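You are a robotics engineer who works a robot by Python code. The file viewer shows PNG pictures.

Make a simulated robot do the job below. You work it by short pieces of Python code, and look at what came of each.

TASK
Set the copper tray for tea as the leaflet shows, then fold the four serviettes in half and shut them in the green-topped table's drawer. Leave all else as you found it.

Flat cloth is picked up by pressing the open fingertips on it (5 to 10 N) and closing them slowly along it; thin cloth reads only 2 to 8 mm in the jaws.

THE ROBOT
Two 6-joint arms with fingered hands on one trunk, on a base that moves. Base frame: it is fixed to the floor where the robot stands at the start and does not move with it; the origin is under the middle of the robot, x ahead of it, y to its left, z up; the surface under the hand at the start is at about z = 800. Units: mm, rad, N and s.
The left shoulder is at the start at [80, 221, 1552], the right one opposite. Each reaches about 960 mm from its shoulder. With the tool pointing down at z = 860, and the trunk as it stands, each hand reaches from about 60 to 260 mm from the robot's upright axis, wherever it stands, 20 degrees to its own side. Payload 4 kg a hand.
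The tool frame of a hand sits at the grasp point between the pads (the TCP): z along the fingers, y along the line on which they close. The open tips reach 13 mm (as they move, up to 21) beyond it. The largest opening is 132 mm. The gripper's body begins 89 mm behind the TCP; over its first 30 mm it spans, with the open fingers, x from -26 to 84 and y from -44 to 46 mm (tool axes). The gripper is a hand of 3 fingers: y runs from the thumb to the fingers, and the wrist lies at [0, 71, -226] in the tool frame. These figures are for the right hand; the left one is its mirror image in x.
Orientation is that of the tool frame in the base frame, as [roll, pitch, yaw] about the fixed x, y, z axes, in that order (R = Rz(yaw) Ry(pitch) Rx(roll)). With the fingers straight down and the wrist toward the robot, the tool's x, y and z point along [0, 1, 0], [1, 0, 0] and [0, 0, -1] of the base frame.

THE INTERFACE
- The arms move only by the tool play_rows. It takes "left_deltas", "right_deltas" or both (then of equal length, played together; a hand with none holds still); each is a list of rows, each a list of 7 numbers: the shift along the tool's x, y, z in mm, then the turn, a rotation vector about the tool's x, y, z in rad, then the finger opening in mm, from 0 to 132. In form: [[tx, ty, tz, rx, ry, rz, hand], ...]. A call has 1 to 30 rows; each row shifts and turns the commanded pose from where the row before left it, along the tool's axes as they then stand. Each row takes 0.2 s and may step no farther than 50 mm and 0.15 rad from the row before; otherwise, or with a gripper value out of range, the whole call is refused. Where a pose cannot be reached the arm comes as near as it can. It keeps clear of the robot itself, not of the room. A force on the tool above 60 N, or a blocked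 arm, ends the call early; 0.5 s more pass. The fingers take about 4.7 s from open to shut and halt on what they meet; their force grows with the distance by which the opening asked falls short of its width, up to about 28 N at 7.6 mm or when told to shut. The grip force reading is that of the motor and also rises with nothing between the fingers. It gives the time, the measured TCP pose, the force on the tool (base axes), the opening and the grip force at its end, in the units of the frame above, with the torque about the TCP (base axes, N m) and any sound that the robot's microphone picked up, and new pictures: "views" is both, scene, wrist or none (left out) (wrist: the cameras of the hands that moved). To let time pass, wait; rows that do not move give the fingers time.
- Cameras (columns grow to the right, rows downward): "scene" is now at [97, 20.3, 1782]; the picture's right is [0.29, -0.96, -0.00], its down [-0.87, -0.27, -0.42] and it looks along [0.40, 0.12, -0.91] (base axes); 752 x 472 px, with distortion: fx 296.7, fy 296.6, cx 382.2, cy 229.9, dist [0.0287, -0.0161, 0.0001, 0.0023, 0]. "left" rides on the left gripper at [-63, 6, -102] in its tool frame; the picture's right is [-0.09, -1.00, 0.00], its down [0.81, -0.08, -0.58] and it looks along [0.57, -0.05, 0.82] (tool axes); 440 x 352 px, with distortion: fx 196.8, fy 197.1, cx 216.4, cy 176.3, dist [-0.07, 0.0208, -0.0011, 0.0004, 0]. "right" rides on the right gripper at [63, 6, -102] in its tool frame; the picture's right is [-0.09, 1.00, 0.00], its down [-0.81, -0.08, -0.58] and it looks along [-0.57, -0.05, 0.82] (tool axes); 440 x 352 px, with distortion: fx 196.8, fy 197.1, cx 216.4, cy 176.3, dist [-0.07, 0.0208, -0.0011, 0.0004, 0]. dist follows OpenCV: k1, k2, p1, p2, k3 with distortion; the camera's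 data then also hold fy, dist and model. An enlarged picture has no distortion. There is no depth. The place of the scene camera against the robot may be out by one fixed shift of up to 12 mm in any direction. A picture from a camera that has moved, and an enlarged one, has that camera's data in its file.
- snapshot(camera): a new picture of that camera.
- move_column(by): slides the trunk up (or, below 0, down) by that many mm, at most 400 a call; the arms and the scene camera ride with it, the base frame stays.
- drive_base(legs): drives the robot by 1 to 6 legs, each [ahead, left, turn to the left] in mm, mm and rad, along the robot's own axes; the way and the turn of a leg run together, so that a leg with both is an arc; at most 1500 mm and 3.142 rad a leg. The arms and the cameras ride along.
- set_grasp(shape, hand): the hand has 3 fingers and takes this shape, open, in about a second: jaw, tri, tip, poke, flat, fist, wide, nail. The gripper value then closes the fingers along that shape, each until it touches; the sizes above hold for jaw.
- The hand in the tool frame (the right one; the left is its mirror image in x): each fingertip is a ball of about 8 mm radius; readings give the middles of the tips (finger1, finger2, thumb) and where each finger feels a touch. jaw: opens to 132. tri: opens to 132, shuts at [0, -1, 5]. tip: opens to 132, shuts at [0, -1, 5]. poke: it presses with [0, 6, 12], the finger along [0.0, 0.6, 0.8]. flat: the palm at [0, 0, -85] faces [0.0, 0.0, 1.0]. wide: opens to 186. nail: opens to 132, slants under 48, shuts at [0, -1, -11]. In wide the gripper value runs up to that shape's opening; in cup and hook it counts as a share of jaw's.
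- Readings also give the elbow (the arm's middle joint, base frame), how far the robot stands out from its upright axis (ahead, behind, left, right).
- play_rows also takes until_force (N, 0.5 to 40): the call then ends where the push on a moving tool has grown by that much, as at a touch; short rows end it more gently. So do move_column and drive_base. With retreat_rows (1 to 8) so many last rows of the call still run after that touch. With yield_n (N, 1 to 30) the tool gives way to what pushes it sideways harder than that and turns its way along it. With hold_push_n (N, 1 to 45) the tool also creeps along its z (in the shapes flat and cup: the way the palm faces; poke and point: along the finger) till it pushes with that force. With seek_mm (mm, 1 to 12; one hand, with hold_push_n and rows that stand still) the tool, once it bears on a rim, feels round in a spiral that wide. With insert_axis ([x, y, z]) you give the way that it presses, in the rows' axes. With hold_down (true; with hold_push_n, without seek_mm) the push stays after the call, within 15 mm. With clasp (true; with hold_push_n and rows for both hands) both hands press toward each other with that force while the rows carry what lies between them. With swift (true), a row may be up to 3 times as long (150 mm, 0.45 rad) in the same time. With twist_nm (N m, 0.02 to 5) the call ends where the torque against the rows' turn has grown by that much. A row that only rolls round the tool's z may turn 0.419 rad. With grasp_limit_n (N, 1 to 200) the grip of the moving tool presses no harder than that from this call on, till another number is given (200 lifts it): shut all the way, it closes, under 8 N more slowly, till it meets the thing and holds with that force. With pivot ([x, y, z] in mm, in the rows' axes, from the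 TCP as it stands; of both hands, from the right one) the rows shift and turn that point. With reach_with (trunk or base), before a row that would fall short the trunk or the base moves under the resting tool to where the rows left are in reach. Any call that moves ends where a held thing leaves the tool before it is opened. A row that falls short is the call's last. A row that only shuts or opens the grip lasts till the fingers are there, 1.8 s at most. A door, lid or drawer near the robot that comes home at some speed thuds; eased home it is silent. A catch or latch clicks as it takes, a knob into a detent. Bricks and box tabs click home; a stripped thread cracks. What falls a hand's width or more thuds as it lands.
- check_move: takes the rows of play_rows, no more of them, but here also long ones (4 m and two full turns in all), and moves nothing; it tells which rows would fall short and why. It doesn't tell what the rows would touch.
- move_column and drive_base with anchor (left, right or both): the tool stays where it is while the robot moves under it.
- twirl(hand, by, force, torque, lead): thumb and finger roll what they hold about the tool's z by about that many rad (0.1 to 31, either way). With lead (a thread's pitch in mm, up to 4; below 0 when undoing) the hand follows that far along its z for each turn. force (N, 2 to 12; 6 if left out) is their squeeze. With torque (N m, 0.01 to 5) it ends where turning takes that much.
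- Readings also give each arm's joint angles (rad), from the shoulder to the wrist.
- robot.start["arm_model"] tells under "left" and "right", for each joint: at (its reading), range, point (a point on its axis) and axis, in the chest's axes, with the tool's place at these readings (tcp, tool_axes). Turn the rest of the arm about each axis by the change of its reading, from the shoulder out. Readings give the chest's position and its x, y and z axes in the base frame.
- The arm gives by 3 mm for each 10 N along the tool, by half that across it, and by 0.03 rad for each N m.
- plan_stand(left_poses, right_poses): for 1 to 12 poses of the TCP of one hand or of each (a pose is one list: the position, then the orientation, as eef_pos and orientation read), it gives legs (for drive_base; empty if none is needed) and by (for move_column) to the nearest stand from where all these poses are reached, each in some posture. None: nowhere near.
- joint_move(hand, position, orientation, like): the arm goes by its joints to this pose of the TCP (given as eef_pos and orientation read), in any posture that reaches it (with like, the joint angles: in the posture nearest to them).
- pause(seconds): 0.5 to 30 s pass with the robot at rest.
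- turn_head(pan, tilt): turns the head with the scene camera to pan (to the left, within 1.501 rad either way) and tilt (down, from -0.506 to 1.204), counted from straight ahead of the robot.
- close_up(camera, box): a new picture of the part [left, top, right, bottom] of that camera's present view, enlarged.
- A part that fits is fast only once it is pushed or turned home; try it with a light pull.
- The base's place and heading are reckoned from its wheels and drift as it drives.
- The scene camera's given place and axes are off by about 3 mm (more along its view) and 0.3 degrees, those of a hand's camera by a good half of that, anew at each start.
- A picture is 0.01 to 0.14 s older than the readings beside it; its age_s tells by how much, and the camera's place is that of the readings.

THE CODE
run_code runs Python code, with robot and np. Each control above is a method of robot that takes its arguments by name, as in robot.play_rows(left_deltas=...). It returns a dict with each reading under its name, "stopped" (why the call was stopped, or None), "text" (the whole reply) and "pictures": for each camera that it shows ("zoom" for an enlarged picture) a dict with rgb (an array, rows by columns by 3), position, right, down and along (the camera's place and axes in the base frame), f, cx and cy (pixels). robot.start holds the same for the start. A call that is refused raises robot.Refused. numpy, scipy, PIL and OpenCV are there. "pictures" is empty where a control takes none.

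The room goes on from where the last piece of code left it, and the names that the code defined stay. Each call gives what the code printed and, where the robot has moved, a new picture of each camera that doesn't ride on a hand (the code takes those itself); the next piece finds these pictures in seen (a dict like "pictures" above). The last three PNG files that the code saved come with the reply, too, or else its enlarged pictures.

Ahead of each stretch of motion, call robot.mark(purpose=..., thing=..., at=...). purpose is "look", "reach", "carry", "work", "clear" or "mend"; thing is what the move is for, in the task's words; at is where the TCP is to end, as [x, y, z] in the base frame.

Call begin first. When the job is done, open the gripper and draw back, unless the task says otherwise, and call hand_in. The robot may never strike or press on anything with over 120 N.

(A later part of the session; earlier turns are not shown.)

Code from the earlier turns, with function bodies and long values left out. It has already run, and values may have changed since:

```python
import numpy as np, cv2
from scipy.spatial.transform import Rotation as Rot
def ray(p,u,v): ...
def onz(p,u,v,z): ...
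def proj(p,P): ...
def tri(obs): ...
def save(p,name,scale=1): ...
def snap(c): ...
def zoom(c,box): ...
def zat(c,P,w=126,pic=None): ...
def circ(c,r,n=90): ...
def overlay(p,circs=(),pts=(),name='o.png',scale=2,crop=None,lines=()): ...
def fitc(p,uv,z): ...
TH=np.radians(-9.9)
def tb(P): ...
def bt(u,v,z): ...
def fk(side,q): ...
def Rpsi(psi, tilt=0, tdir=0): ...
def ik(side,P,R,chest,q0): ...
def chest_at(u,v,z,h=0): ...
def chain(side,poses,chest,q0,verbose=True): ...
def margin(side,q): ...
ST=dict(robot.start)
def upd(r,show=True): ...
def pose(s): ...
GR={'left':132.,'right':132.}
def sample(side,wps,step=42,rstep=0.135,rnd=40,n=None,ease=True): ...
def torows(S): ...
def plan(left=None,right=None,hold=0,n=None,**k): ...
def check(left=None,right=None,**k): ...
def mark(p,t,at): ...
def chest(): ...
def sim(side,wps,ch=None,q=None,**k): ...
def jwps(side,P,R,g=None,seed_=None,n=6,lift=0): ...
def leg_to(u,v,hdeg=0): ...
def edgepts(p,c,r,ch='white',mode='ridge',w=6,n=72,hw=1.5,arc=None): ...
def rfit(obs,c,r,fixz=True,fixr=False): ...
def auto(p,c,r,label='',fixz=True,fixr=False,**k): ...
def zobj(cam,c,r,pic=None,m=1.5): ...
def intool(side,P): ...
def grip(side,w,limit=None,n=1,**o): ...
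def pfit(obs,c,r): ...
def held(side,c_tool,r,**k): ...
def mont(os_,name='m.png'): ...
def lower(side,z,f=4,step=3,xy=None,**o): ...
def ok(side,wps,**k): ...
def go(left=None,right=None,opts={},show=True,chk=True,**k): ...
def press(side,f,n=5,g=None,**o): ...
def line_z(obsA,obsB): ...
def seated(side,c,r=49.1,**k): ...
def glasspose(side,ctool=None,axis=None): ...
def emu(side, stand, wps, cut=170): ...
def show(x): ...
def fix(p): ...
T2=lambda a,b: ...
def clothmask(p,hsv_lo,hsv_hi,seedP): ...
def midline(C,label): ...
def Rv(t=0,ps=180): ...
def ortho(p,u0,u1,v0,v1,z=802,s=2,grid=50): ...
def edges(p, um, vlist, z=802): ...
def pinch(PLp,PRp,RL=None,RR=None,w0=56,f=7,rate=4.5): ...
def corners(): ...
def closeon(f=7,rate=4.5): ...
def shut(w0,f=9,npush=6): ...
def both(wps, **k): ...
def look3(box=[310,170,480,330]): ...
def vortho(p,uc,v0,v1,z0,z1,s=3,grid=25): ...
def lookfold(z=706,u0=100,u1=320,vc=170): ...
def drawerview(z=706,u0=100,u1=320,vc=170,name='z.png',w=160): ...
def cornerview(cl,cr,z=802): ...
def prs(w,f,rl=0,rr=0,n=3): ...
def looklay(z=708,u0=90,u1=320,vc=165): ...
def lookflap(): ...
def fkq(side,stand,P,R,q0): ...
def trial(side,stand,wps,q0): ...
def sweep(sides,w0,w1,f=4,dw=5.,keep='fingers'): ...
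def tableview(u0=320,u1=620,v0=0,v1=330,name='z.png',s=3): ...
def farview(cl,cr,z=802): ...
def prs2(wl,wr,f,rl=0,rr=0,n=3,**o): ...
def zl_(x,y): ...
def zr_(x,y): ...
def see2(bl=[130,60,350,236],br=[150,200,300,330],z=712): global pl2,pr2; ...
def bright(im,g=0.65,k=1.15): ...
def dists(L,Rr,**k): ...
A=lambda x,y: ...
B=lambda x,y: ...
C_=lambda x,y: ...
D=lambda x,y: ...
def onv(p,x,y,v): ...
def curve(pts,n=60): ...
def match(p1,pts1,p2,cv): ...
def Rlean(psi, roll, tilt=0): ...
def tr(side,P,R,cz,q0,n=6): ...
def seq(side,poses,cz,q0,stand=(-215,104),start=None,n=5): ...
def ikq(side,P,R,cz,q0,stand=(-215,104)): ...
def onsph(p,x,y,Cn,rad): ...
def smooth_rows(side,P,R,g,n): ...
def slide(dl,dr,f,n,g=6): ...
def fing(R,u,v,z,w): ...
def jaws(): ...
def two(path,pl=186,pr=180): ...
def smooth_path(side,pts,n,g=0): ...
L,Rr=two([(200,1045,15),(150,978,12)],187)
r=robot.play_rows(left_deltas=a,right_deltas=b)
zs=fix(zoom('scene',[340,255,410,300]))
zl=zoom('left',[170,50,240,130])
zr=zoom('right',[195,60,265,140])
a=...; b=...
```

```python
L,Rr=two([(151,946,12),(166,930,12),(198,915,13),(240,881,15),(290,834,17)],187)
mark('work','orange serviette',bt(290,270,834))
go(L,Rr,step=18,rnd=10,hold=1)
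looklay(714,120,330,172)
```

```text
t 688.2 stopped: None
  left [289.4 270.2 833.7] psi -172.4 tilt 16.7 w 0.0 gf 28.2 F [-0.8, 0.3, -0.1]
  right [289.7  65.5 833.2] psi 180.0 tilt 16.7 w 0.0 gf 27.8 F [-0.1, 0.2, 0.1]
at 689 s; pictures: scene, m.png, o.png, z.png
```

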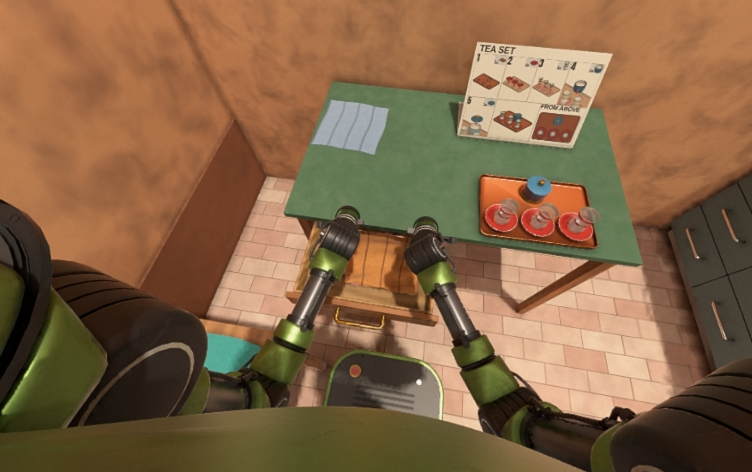

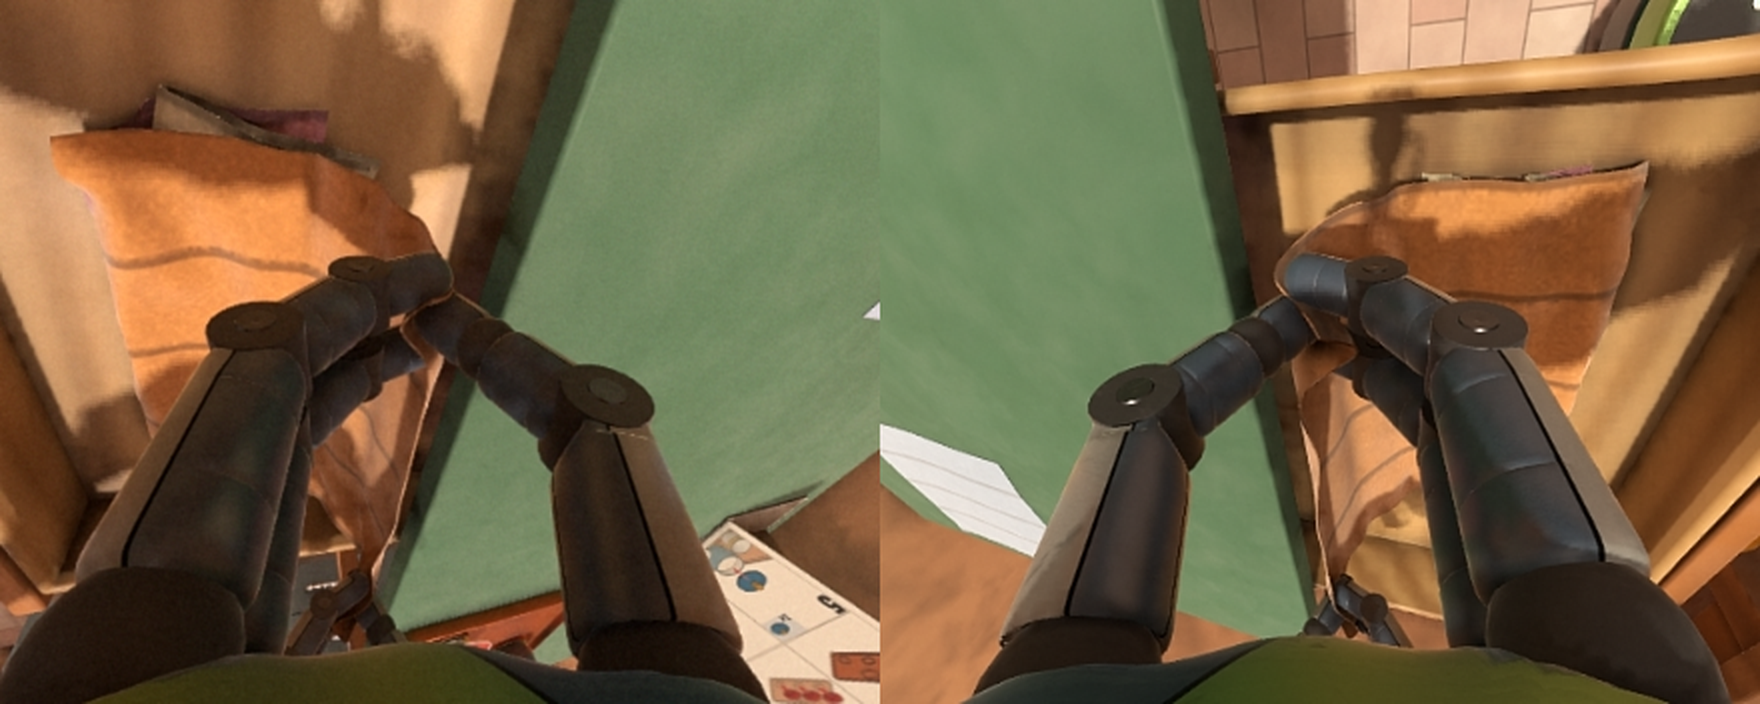

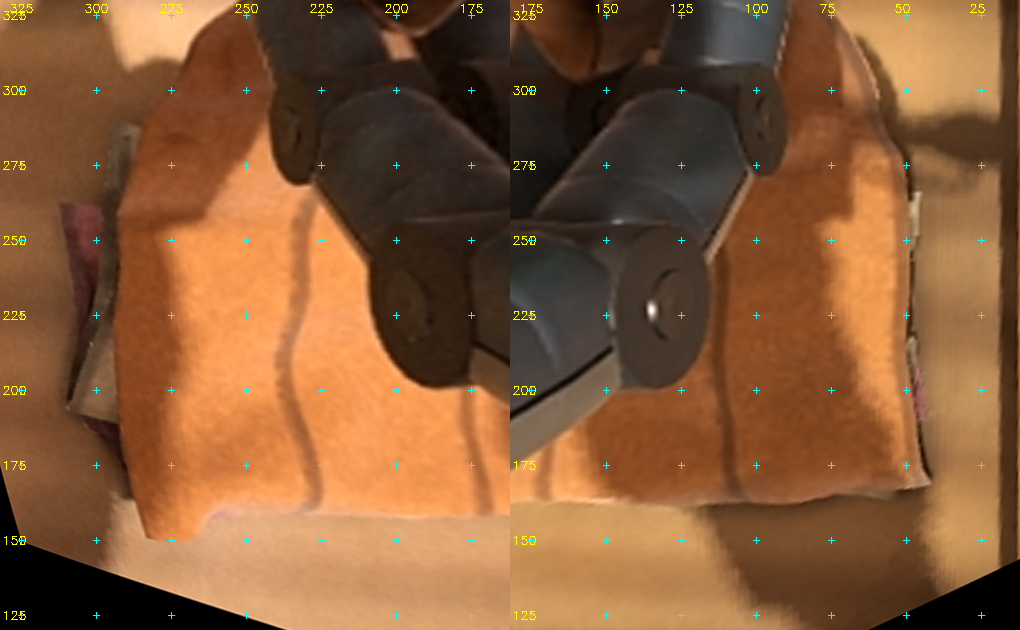

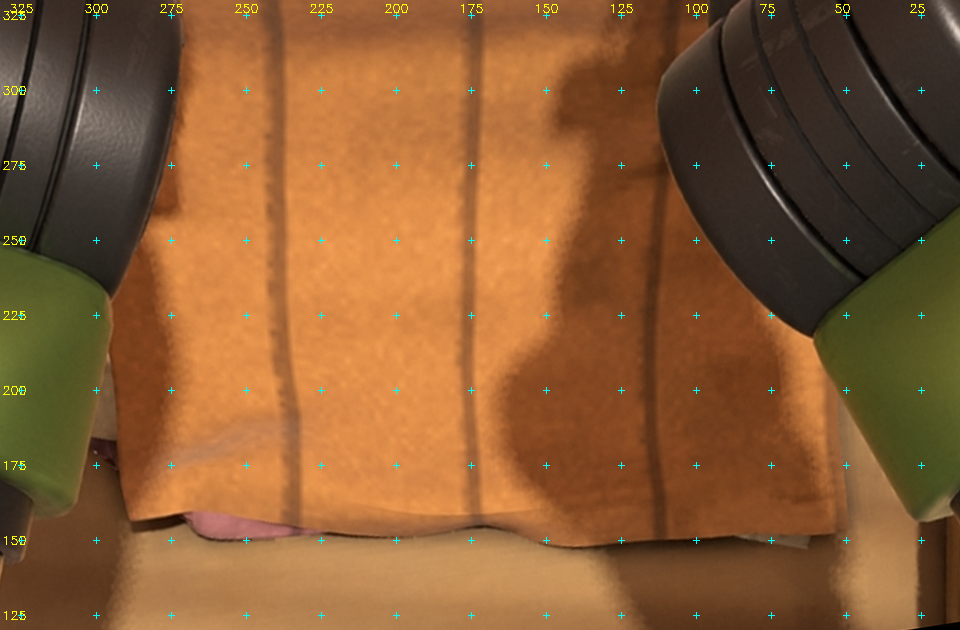

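```python
pr=snap('right');P,R=pose('right')
def ontoolx(p,x,y,xx):
    o,d=ray(p,x,y);o=R.T@(o-P);d=R.T@d;return (o+d*(xx-o[0])/d[0]).round(1)
for nm,x,y,xx in (('distal joint',247.5,134,22),('knuckle',299,161.5,23),('knuckle outer',323,161,23),('thumb knuckle',126,198,11),('thumb knuckle outer',103,200,11),('prox outer',378,285,22)): print(nm,ontoolx(pr,x,y,xx))
pl=snap('left');ps=fix(snap('scene'))
zs=fix(zoom('scene',[335,265,425,310]));save(bright(zs['rgb'],.8,1.05),'z.png',1.5)
zl=zoom('left',[10,40,130,230]);zr=zoom('right',[310,60,420,230]);save(bright(np.hstack([zl['rgb'],zr['rgb']]),.8,1.05),'m.png',2)
```

```text
distal joint [22.  18.  -9.1]
knuckle [ 23.   33.3 -40.4]
knuckle outer [ 23.   42.  -41.4]
thumb knuckle [ 11.  -38.5 -39.9]
thumb knuckle outer [ 11.  -49.2 -40.2]
prox outer [ 22.   33.8 -85.8]
at 689 s; pictures: z.png, m.png
```

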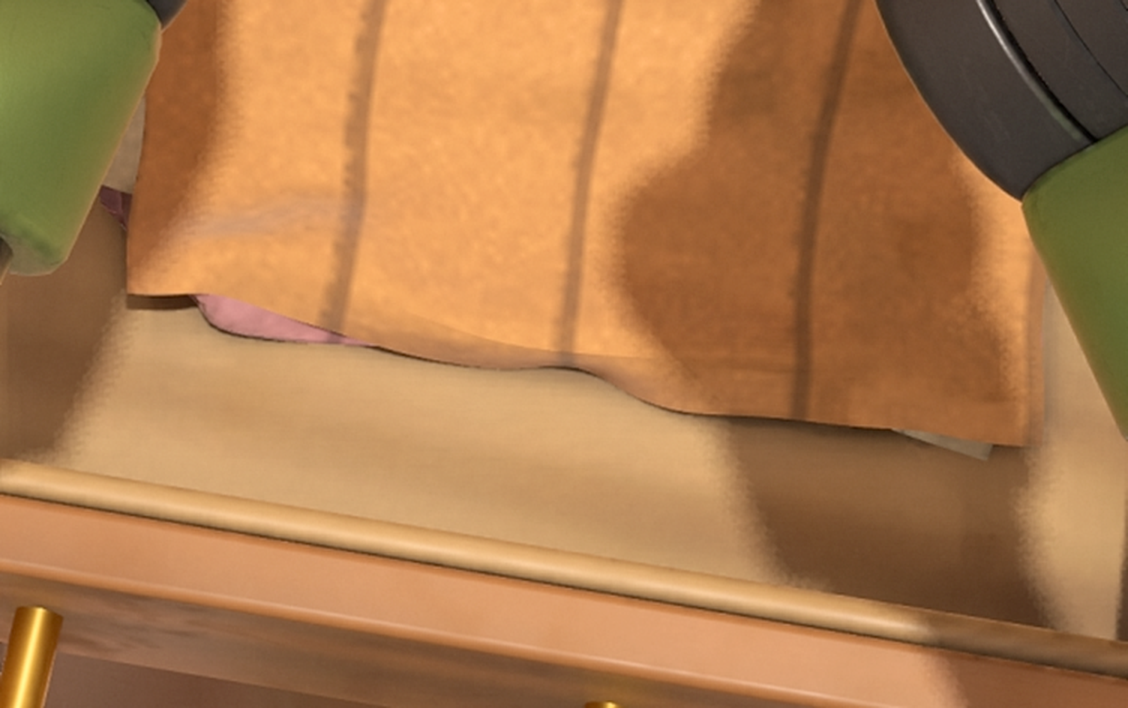

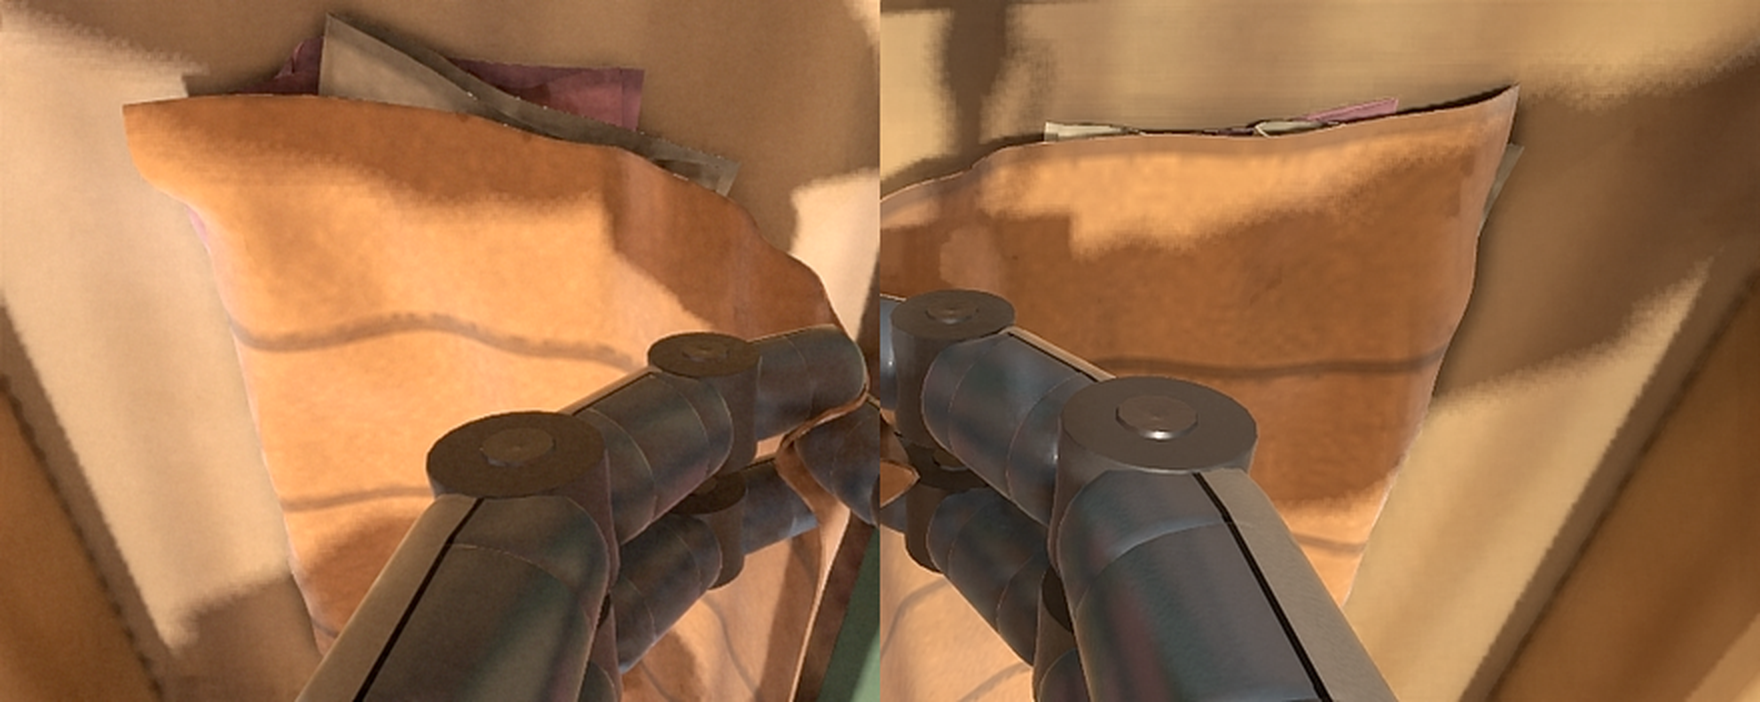

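```python
L,Rr=two([(292,818,19),(268,810,22),(236,798,24),(208,772,26),(196,748,26)],185)
mark('work','orange serviette',bt(196,270,748))
go(L,Rr,step=16,rnd=10,hold=1)
looklay(720,120,330,172)
```

```text
t 691.1 stopped: None
  left [195.6 270.  748. ] psi -174.9 tilt 26.1 w 0.0 gf 28.3 F [-0.4, 0.6, -0.3]
  right [195.9  66.5 748. ] psi 179.8 tilt 26.0 w 0.0 gf 28.3 F [0.3, -0.3, 0.0]
at 691 s; pictures: scene, m.png, o.png, z.png
```

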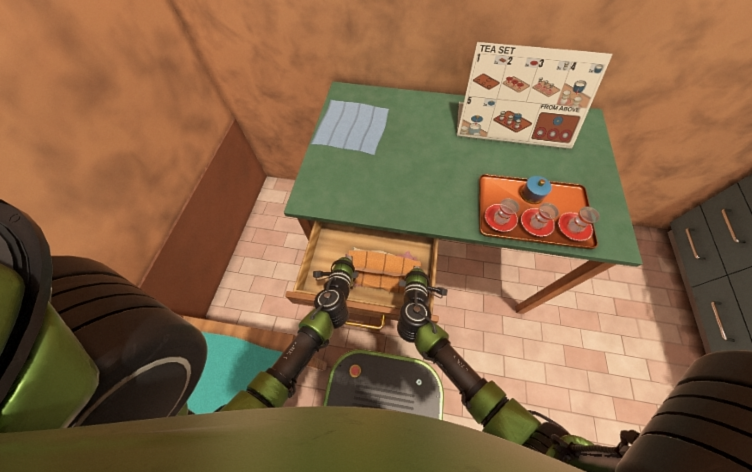

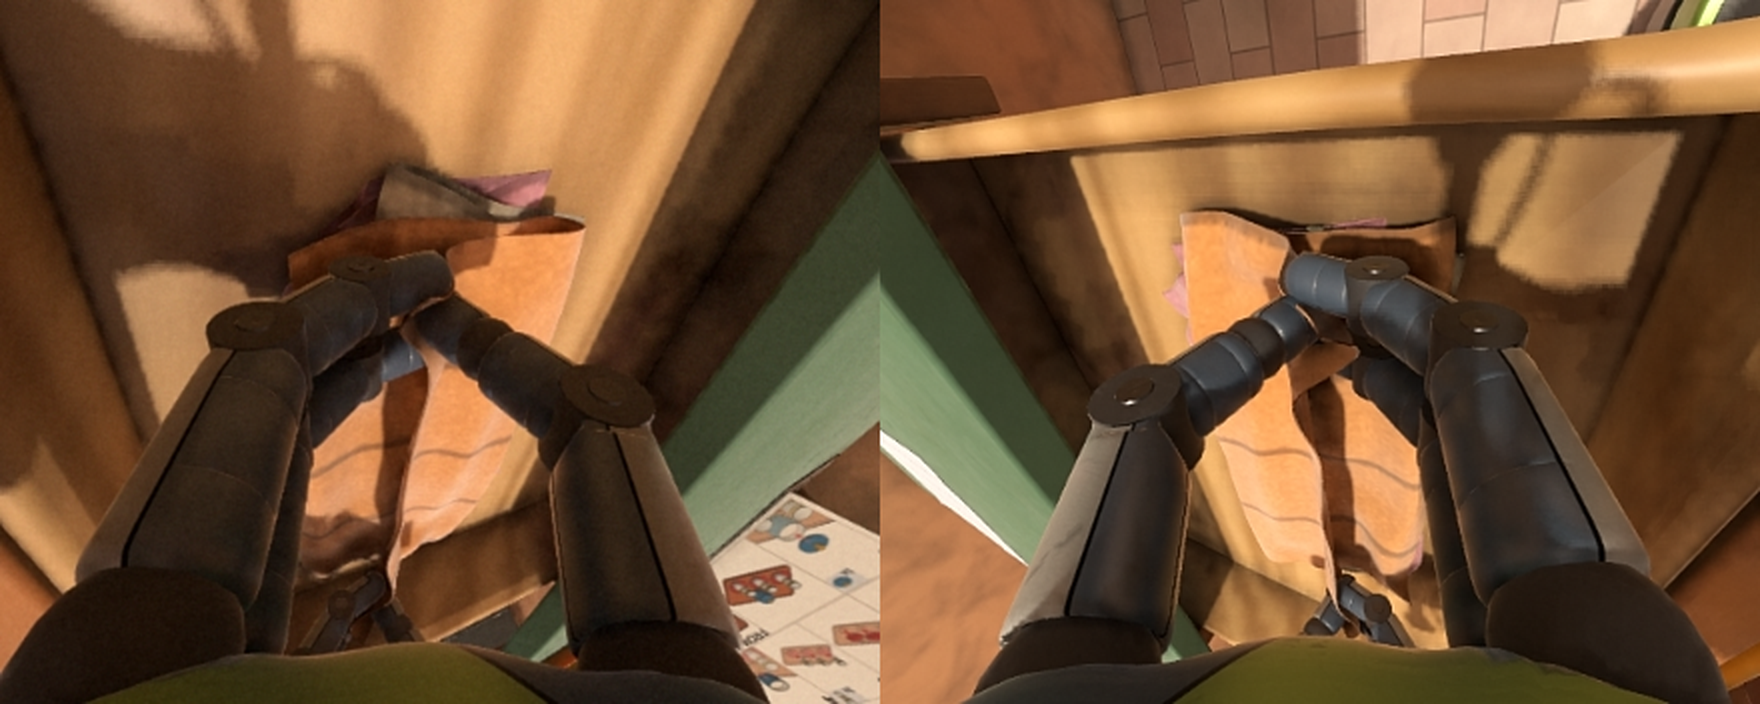

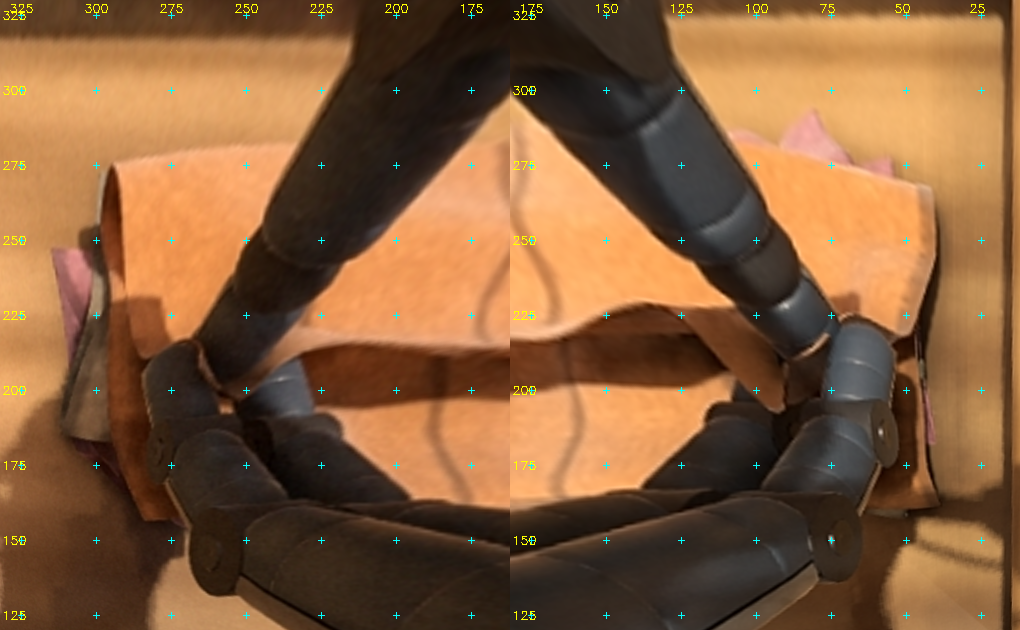

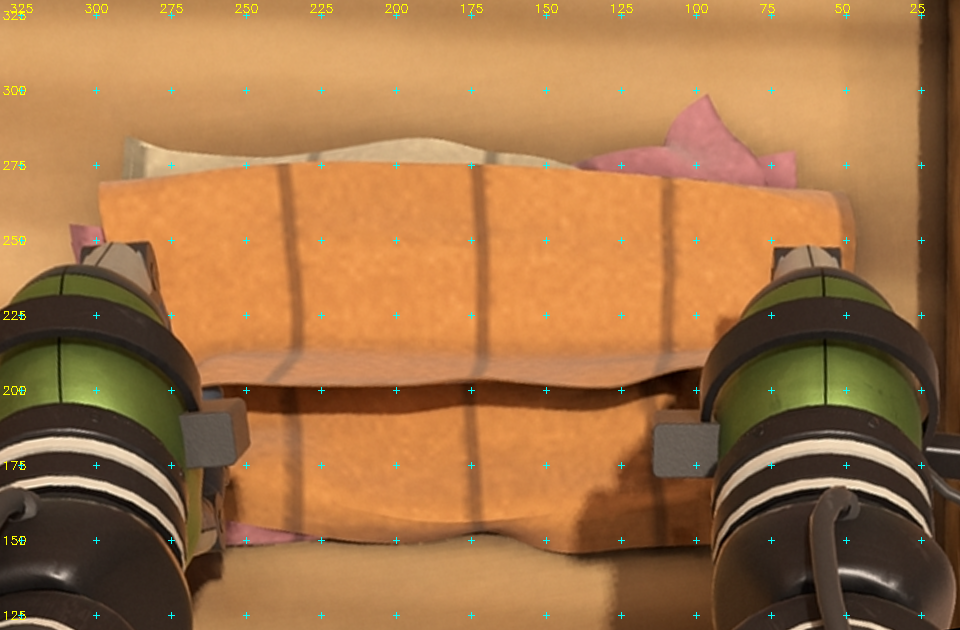

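```python
L,Rr=two([(186,740,26)],184)
mark('work','orange serviette',bt(186,270,740))
go(L,Rr,step=8)
mark('clear','orange serviette',bt(165,270,800))
r=robot.play_rows(left_deltas=[[0,0,0,0,0,0,22]],right_deltas=[[0,0,0,0,0,0,22]]);GR['left']=22;GR['right']=22;upd(r)
L,Rr=two([(174,762,25),(172,815,22)],184)
L=[(a,b,24) for a,b,_ in L];Rr=[(a,b,24) for a,b,_ in Rr]
go(L,Rr,step=16,rnd=10,hold=1)
looklay(720,120,330,172)
```

```text
t 692.1 stopped: None
  left [186.5 270.4 739.8] psi -175.4 tilt 26.0 w 0.0 gf 27.8 F [-0.5, 0.3, 0.0]
  right [185.7  66.  740.2] psi -180.0 tilt 26.3 w 0.0 gf 28.1 F [0.7, 0.4, 0.5]
t 693.5 stopped: None
  left [186.3 270.5 739.6] psi -175.6 tilt 26.0 w 23.1 gf 0.0 F [-0.3, 0.4, -0.4]
  right [185.7  66.  740.3] psi 180.0 tilt 26.2 w 22.1 gf 0.0 F [0.9, -0.1, 0.1]
t 696.2 stopped: None
  left [173.2 270.2 815.2] psi -175.9 tilt 21.9 w 24.5 gf 0.1 F [-0.3, 0.6, -0.7]
  right [172.1  66.2 814.6] psi -179.7 tilt 22.3 w 23.1 gf 0.0 F [0.7, -0.6, -0.1]
at 696 s; pictures: scene, m.png, o.png, z.png
```

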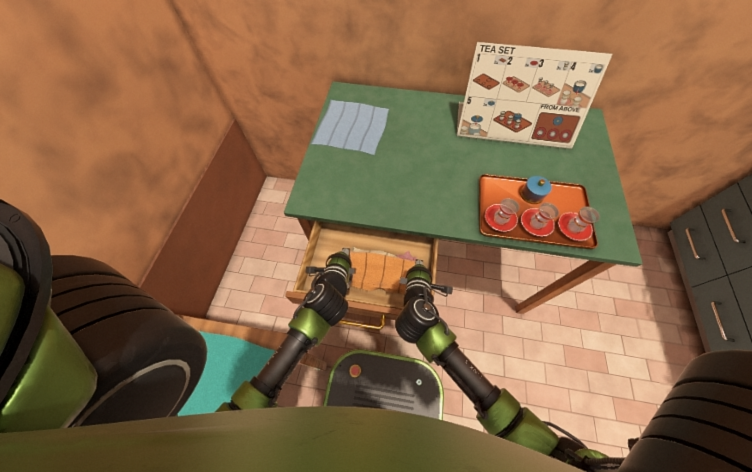

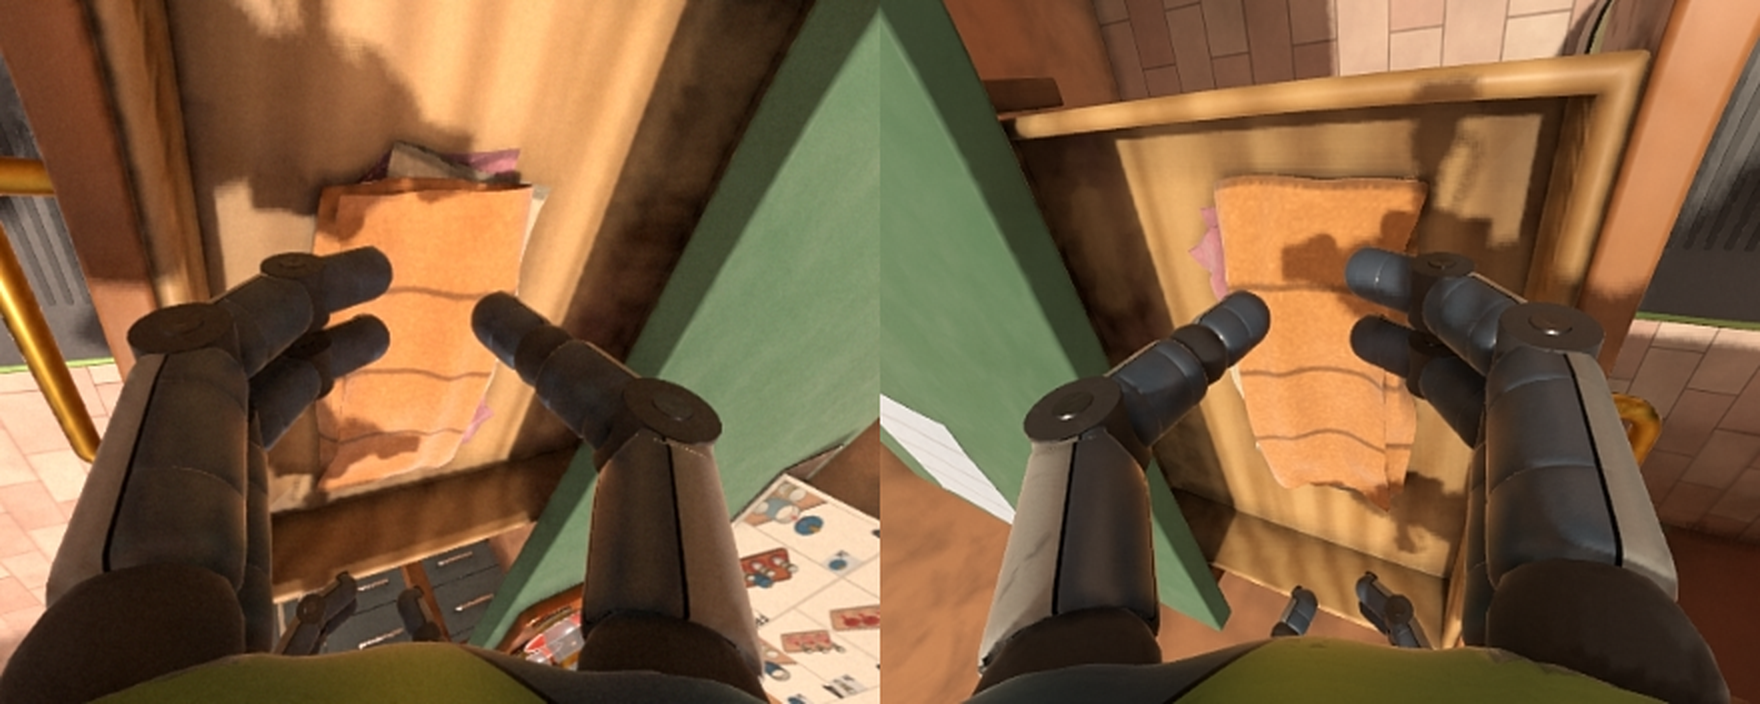

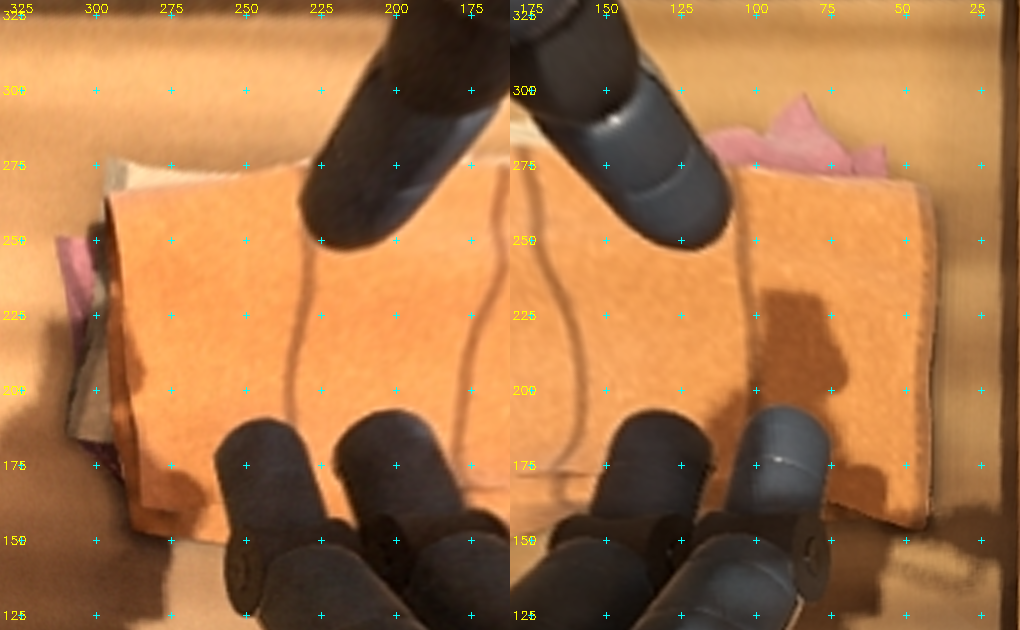

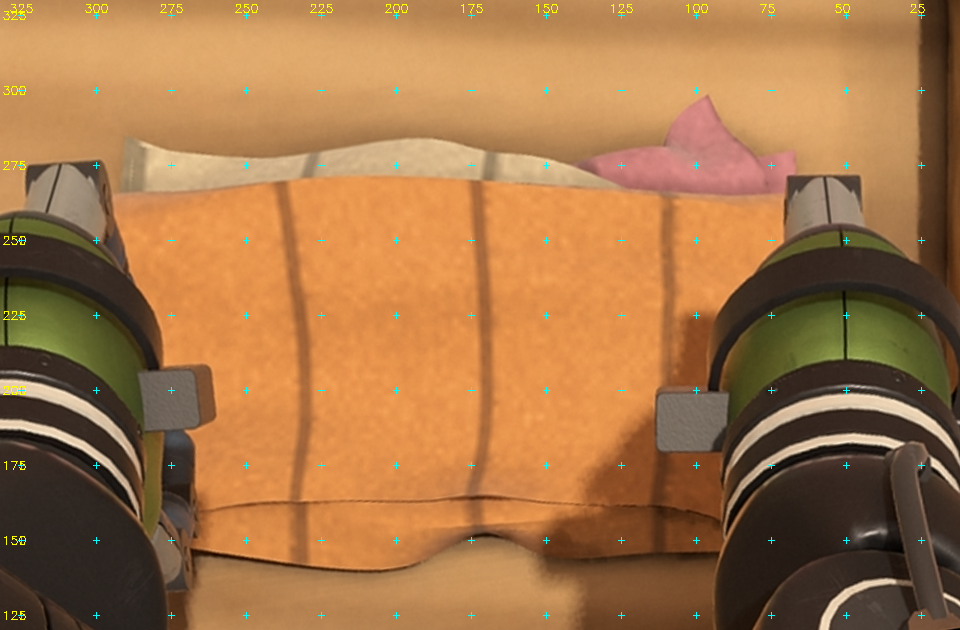

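```python
tableview(600,940,220,560,'z.png',3)
ps=fix(snap('scene'));save(ps,'a.png',2)
print(ST['robot x, y, heading'],tb([*ST['robot x, y, heading'][:2],0]),np.degrees(ST['robot x, y, heading'][2]-TH),ST['stands out'])
qL=np.array(ST['left_joint angles']);qR=np.array(ST['right_joint angles'])
for u0,cz in ((-15,1417),(-15,1330),(-60,1300)):
    print(u0,cz)
    seq('left',[(bt(690,496,815),Rpsi(205,0)),(bt(520,385,815),Rpsi(198,0)),(bt(345,273,815),Rpsi(188,0))],cz,[0.2,0.5,0,1,-0.1,-0.9,-2.8],stand=(u0,106),start=(bt(690,496,870),Rpsi(205,0)),n=2)
    seq('right',[(bt(675,288,815),Rpsi(205,0)),(bt(510,178,815),Rpsi(195,0)),(bt(345,67,815),Rpsi(185,0))],cz,[-0.6,0.5,0,1,-0.1,-0.9,-2.8],stand=(u0,106),start=(bt(675,288,870),Rpsi(205,0)),n=2)
```

```text
[-193.8, 139.3, -0.167] [-214.9  103.9    0. ] 0.33160482131525276 [440.0, 290.0, 350.0, 370.0]
-15 1417
   left [690. 496. 815.] e0/0 m0.15/0.13 [ 0.24  0.63  0.77 -0.19 -0.72 -2.85] elbow [ 305.  386. 1136.]
   left [520. 385. 815.] e0/0 m0.12/0.10 [ 0.09  0.03  1.64 -0.17 -0.99 -2.88] elbow [ 110.  331. 1044.]
   left [345. 273. 815.] e0/0 m0.38/0.18 [-0.29 -0.43  2.05 -0.32 -1.   -2.62] elbow [ -54.  361. 1060.]
   right [675. 288. 815.] e34/34 m-0.02/-0.02 [-0.6   0.93  0.21 -0.27 -0.36 -2.77] elbow [ 329.   66. 1224.]
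   right [510. 178. 815.] e89/89 m-0.11/-0.11 [-0.65  0.96  0.03 -0.46 -0.7  -2.45] elbow [ 324.   82. 1232.]
   right [345.  67. 815.] e189/189 m-0.11/-0.11 [-0.81  0.8   0.03 -0.7  -1.14 -2.05] elbow [ 266.   98. 1184.]
-15 1330
   left [690. 496. 815.] e0/0 m0.09/0.08 [ 0.24  0.58  1.11 -0.15 -1.01 -2.91] elbow [ 292.  383. 1038.]
   left [520. 385. 815.] e0/0 m0.08/0.06 [ 0.09  0.05  1.87 -0.15 -1.24 -2.92] elbow [120. 332. 958.]
   left [345. 273. 815.] e0/0 m0.27/0.13 [-0.29 -0.41  2.29 -0.28 -1.24 -2.71] elbow [-48. 359. 971.]
   right [675. 288. 815.] e3/3 m-0.02/-0.02 [-0.6   1.05  0.21 -0.19 -0.57 -2.86] elbow [ 347.   78. 1179.]
   right [510. 178. 815.] e118/118 m-0.11/-0.11 [-0.64  1.09  0.03 -0.36 -0.95 -2.58] elbow [ 342.   94. 1192.]
   right [345.  67. 815.] e225/225 m-0.11/-0.11 [-0.77  0.93  0.03 -0.59 -1.36 -2.24] elbow [ 294.  110. 1138.]
-60 1300
   left [690. 496. 815.] e0/0 m0.11/0.10 [ 0.23  0.74  0.91 -0.16 -0.97 -2.89] elbow [ 291.  389. 1050.]
   left [520. 385. 815.] e0/0 m0.08/0.07 [ 0.08  0.19  1.79 -0.15 -1.3  -2.92] elbow [125. 335. 940.]
   left [345. 273. 815.] e0/0 m0.21/0.10 [-0.24 -0.26  2.27 -0.24 -1.36 -2.79] elbow [-41. 340. 928.]
   right [675. 288. 815.] e21/21 m-0.02/-0.02 [-0.56  1.1   0.21 -0.15 -0.56 -2.92] elbow [ 314.   71. 1165.]
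   right [510. 178. 815.] e105/105 m-0.11/-0.11 [-0.59  1.15  0.03 -0.3  -0.94 -2.68] elbow [ 315.   82. 1184.]
   right [345.  67. 815.] e217/217 m-0.11/-0.11 [-0.65  1.02  0.03 -0.48 -1.34 -2.43] elbow [ 288.   89. 1138.]
at 696 s; pictures: z.png, a.png
```

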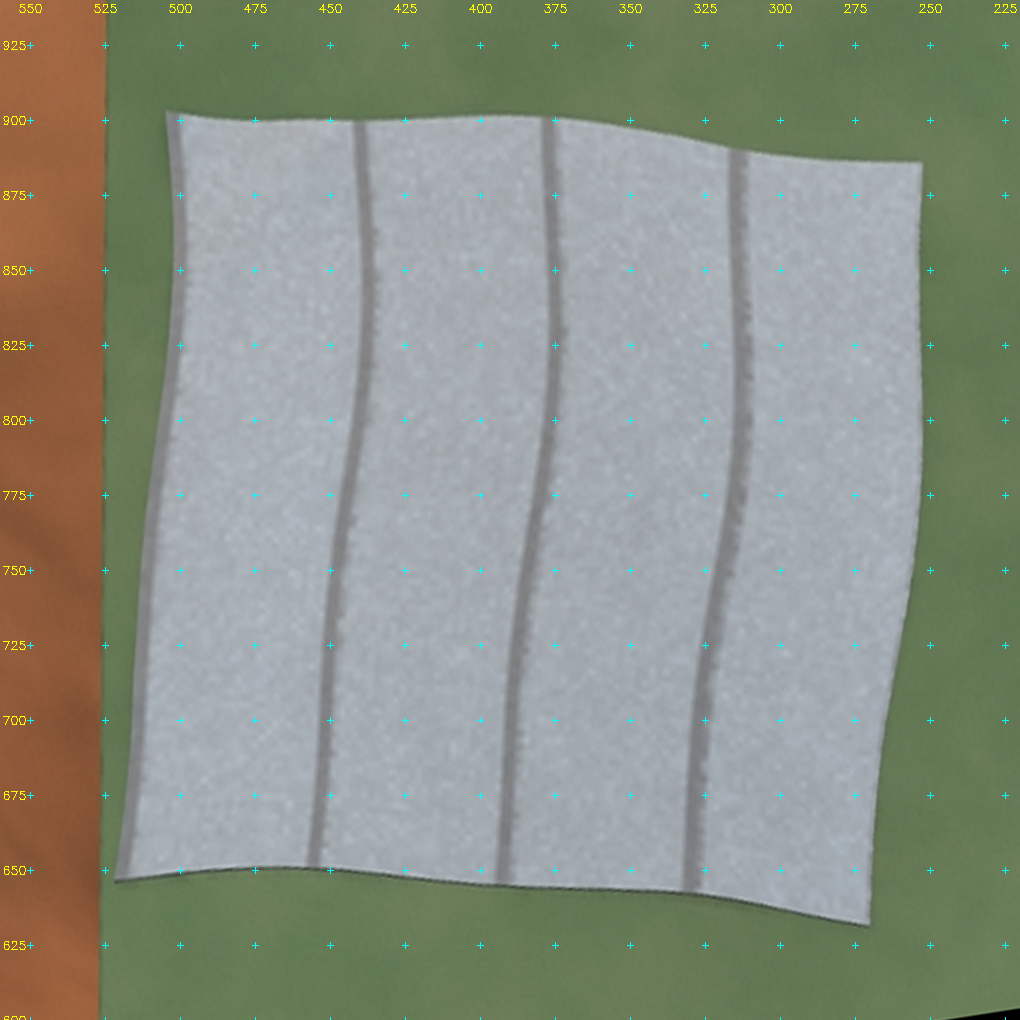

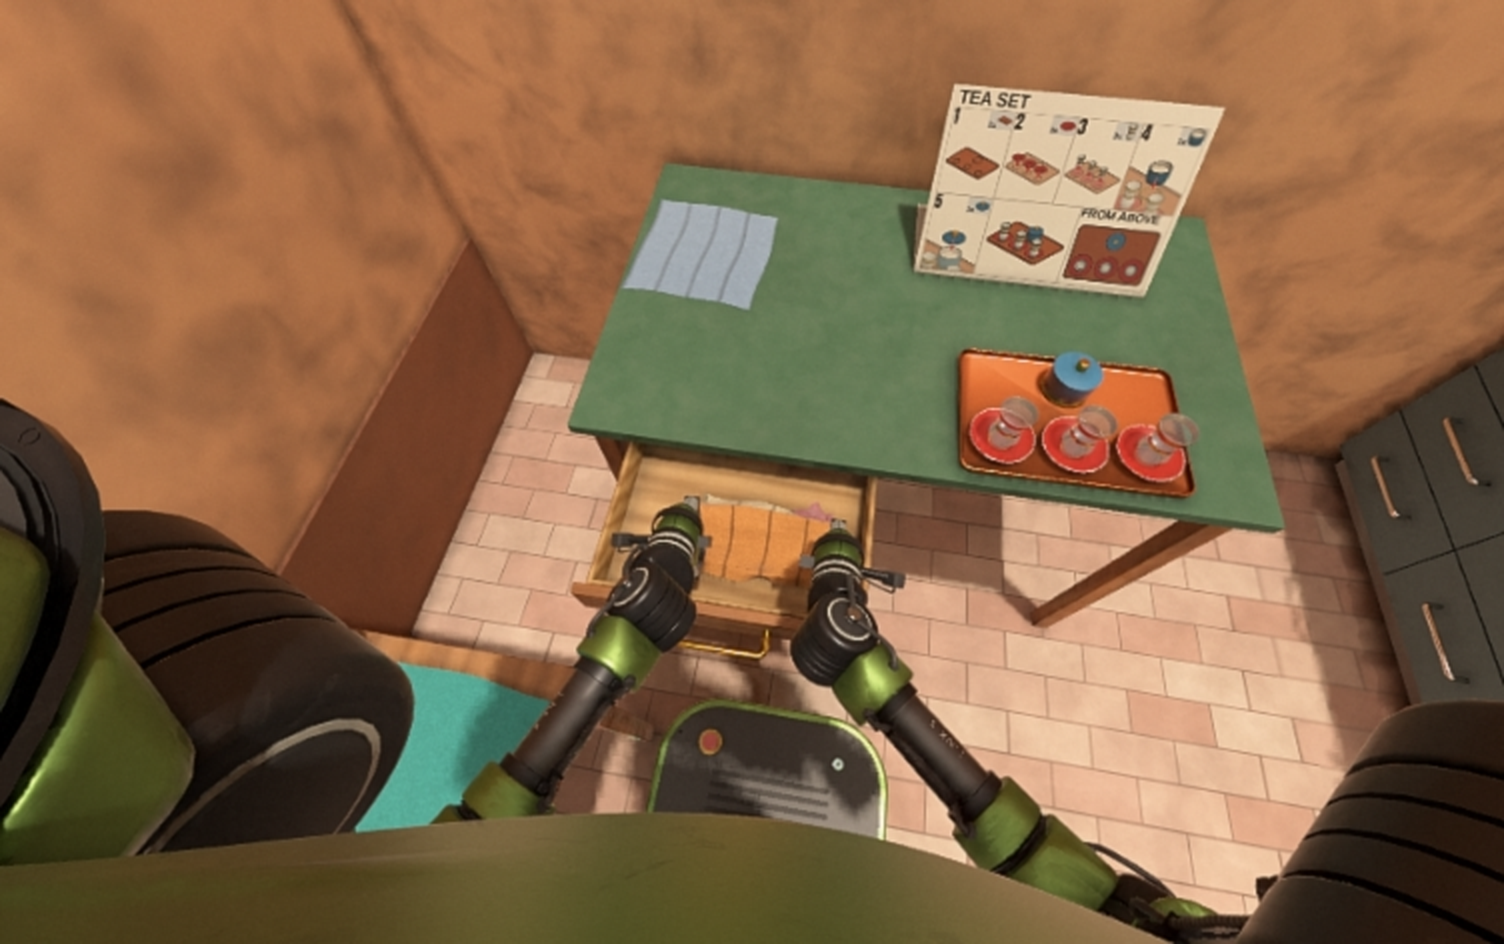

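```python
print([tb(onz(ps,x/2,y/2,0)).round() for x,y in ((415,635),(533,352))])
for u0,cz in ((5,1300),):
    print(u0,cz)
    seq('left',[(bt(687,494,815),Rpsi(204,0)),(bt(520,385,815),Rpsi(202,0)),(bt(345,273,815),Rpsi(201,0))],cz,[0.2,0.5,0,1,-0.1,-0.9,-2.8],stand=(u0,104),start=(bt(690,496,870),Rpsi(205,0)),n=2)
    seq('right',[(bt(673,292,815),Rpsi(200,0)),(bt(510,178,815),Rpsi(198,0)),(bt(345,70,815),Rpsi(197,0))],cz,[-0.6,0.8,0,0.8,-0.1,-0.9,-2.8],stand=(u0,104),start=(bt(675,288,870),Rpsi(200,0)),n=2)
L=[(bt(215,300,900),Rpsi(190,12,0),10),(bt(467,494,975),Rpsi(204,0),6)]
Rr=[(bt(215,96,900),Rpsi(185,12,0),10),(bt(453,292,975),Rpsi(200,0),6)]
seq('left',[w[:2] for w in L],1417,qL);seq('right',[w[:2] for w in Rr],1417,qR);check(L,Rr);print(leg_to(5,104))
```

```text
[array([  67., 1112.,    0.]), array([1041., 1121.,    0.])]
5 1300
   left [687. 494. 815.] e0/0 m0.04/0.04 [ 0.26  0.51  1.3  -0.12 -1.13 -2.97] elbow [293. 379. 993.]
   left [520. 385. 815.] e0/0 m0.13/0.07 [ 0.09  0.03  1.99 -0.19 -1.35 -2.87] elbow [131. 329. 927.]
   left [345. 273. 815.] e0/0 m0.18/0.18 [-0.37 -0.42  2.39 -0.45 -1.43 -2.47] elbow [-28. 367. 942.]
   right [673. 292. 815.] e0/0 m0.22/0.20 [-0.63  0.87  0.68 -0.23 -0.88 -2.77] elbow [ 332.   66. 1087.]
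   right [510. 178. 815.] e0/0 m0.18/0.18 [-0.65  0.23  1.73 -0.22 -1.3  -2.82] elbow [180. -44. 944.]
   right [345.  70. 815.] e0/0 m0.24/0.19 [-0.71 -0.28  2.29 -0.26 -1.36 -2.76] elbow [  30. -162.  929.]
   left [215. 300. 900.] e0/0 m0.25/0.25 [-0.15 -0.37  2.2  -0.28 -0.97 -2.75] elbow [-236.  339. 1054.]
   left [467. 494. 975.] e0/0 m0.02/0.01 [ 0.26  0.54  1.39 -0.11 -1.24 -2.98] elbow [  80.  381. 1116.]
   right [215.  96. 900.] e0/0 m0.52/0.52 [-0.72 -0.16  2.03 -0.55 -1.14 -2.48] elbow [-155. -133. 1041.]
   right [453. 292. 975.] e0/0 m0.19/0.19 [-0.63  0.85  0.83 -0.21 -1.02 -2.81] elbow [ 109.   64. 1199.]
12 rows: every row is in reach
left fingertips at the last pose, as now bent (base frame): [[521.0, 415.0, 970.0], [527.0, 392.0, 970.0], [564.0, 413.0, 971.0]]
right fingertips at the last pose, as now bent (base frame): [[480.0, 193.0, 969.0], [476.0, 217.0, 969.0], [519.0, 212.0, 969.0]]
[219.86356975367377, -0.5421115023310965, -0.005787595947438634]
at 696 s; pictures: scene
```

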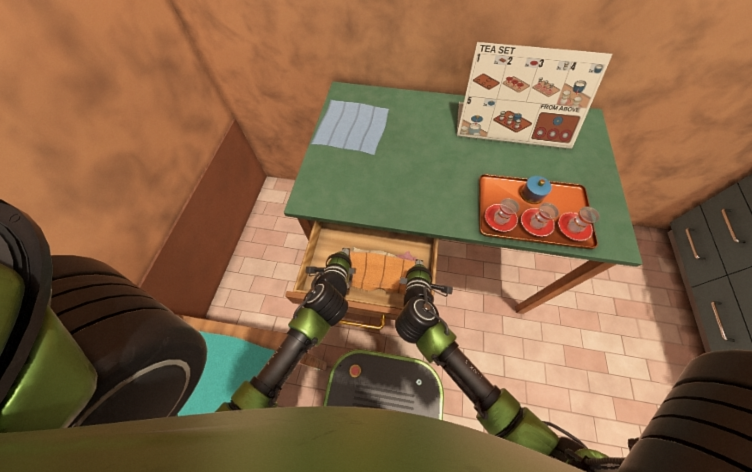

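```python
L=[(bt(215,300,900),Rpsi(192,12,0),10),(bt(462,494,962),Rpsi(212,0),6)]
Rr=[(bt(215,96,900),Rpsi(185,12,0),10),(bt(448,292,962),Rpsi(200,0),6)]
mark('reach','blue serviette',bt(687,494,858))
go(L,Rr)
r=robot.drive_base(legs=[leg_to(10,104)]);upd(r);print(tb([*ST['robot x, y, heading'][:2],0]))
r=robot.move_column(by=-102);upd(r);print(r['chest position'])
pl=snap('left');pr=snap('right')
a=ortho(pl,600,760,410,550,802,s=4,grid=25)[0];b=ortho(pr,600,760,230,370,802,s=4,grid=25)[0]
save(np.hstack([a,b]),'o.png',1);save(np.hstack([pl['rgb'],pr['rgb']]),'m.png',2)
```

```text
t 699.7 stopped: None
  left [459.9 496.1 961.7] psi -147.9 tilt 0.5 w 6.8 gf 0.0 F [-0.7, 0.5, -0.5]
  right [449.7 290.9 961.5] psi -160.1 tilt 0.3 w 8.2 gf 0.0 F [0.3, -0.5, 0.5]
t 701.8 stopped: None
  left [685.5 490.  963.1] psi -148.3 tilt 0.6 w 6.8 gf 0.0 F [-0.1, 0.6, -0.5]
  right [673.9 285.3 963.3] psi -160.5 tilt 0.2 w 8.2 gf 0.0 F [0.3, -0.6, -0.2]
[  7. 101.   0.]
t 703.8 stopped: None
  left [687.5 490.2 860.4] psi -148.3 tilt 0.5 w 6.8 gf 0.1 F [-0.1, 1.2, -0.7]
  right [675.4 285.1 860.5] psi -160.5 tilt 0.3 w 8.2 gf 0.0 F [-0.1, -0.2, 0.2]
[30.3, 103.5, 1315.2]
at 704 s; pictures: scene, o.png, m.png
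```

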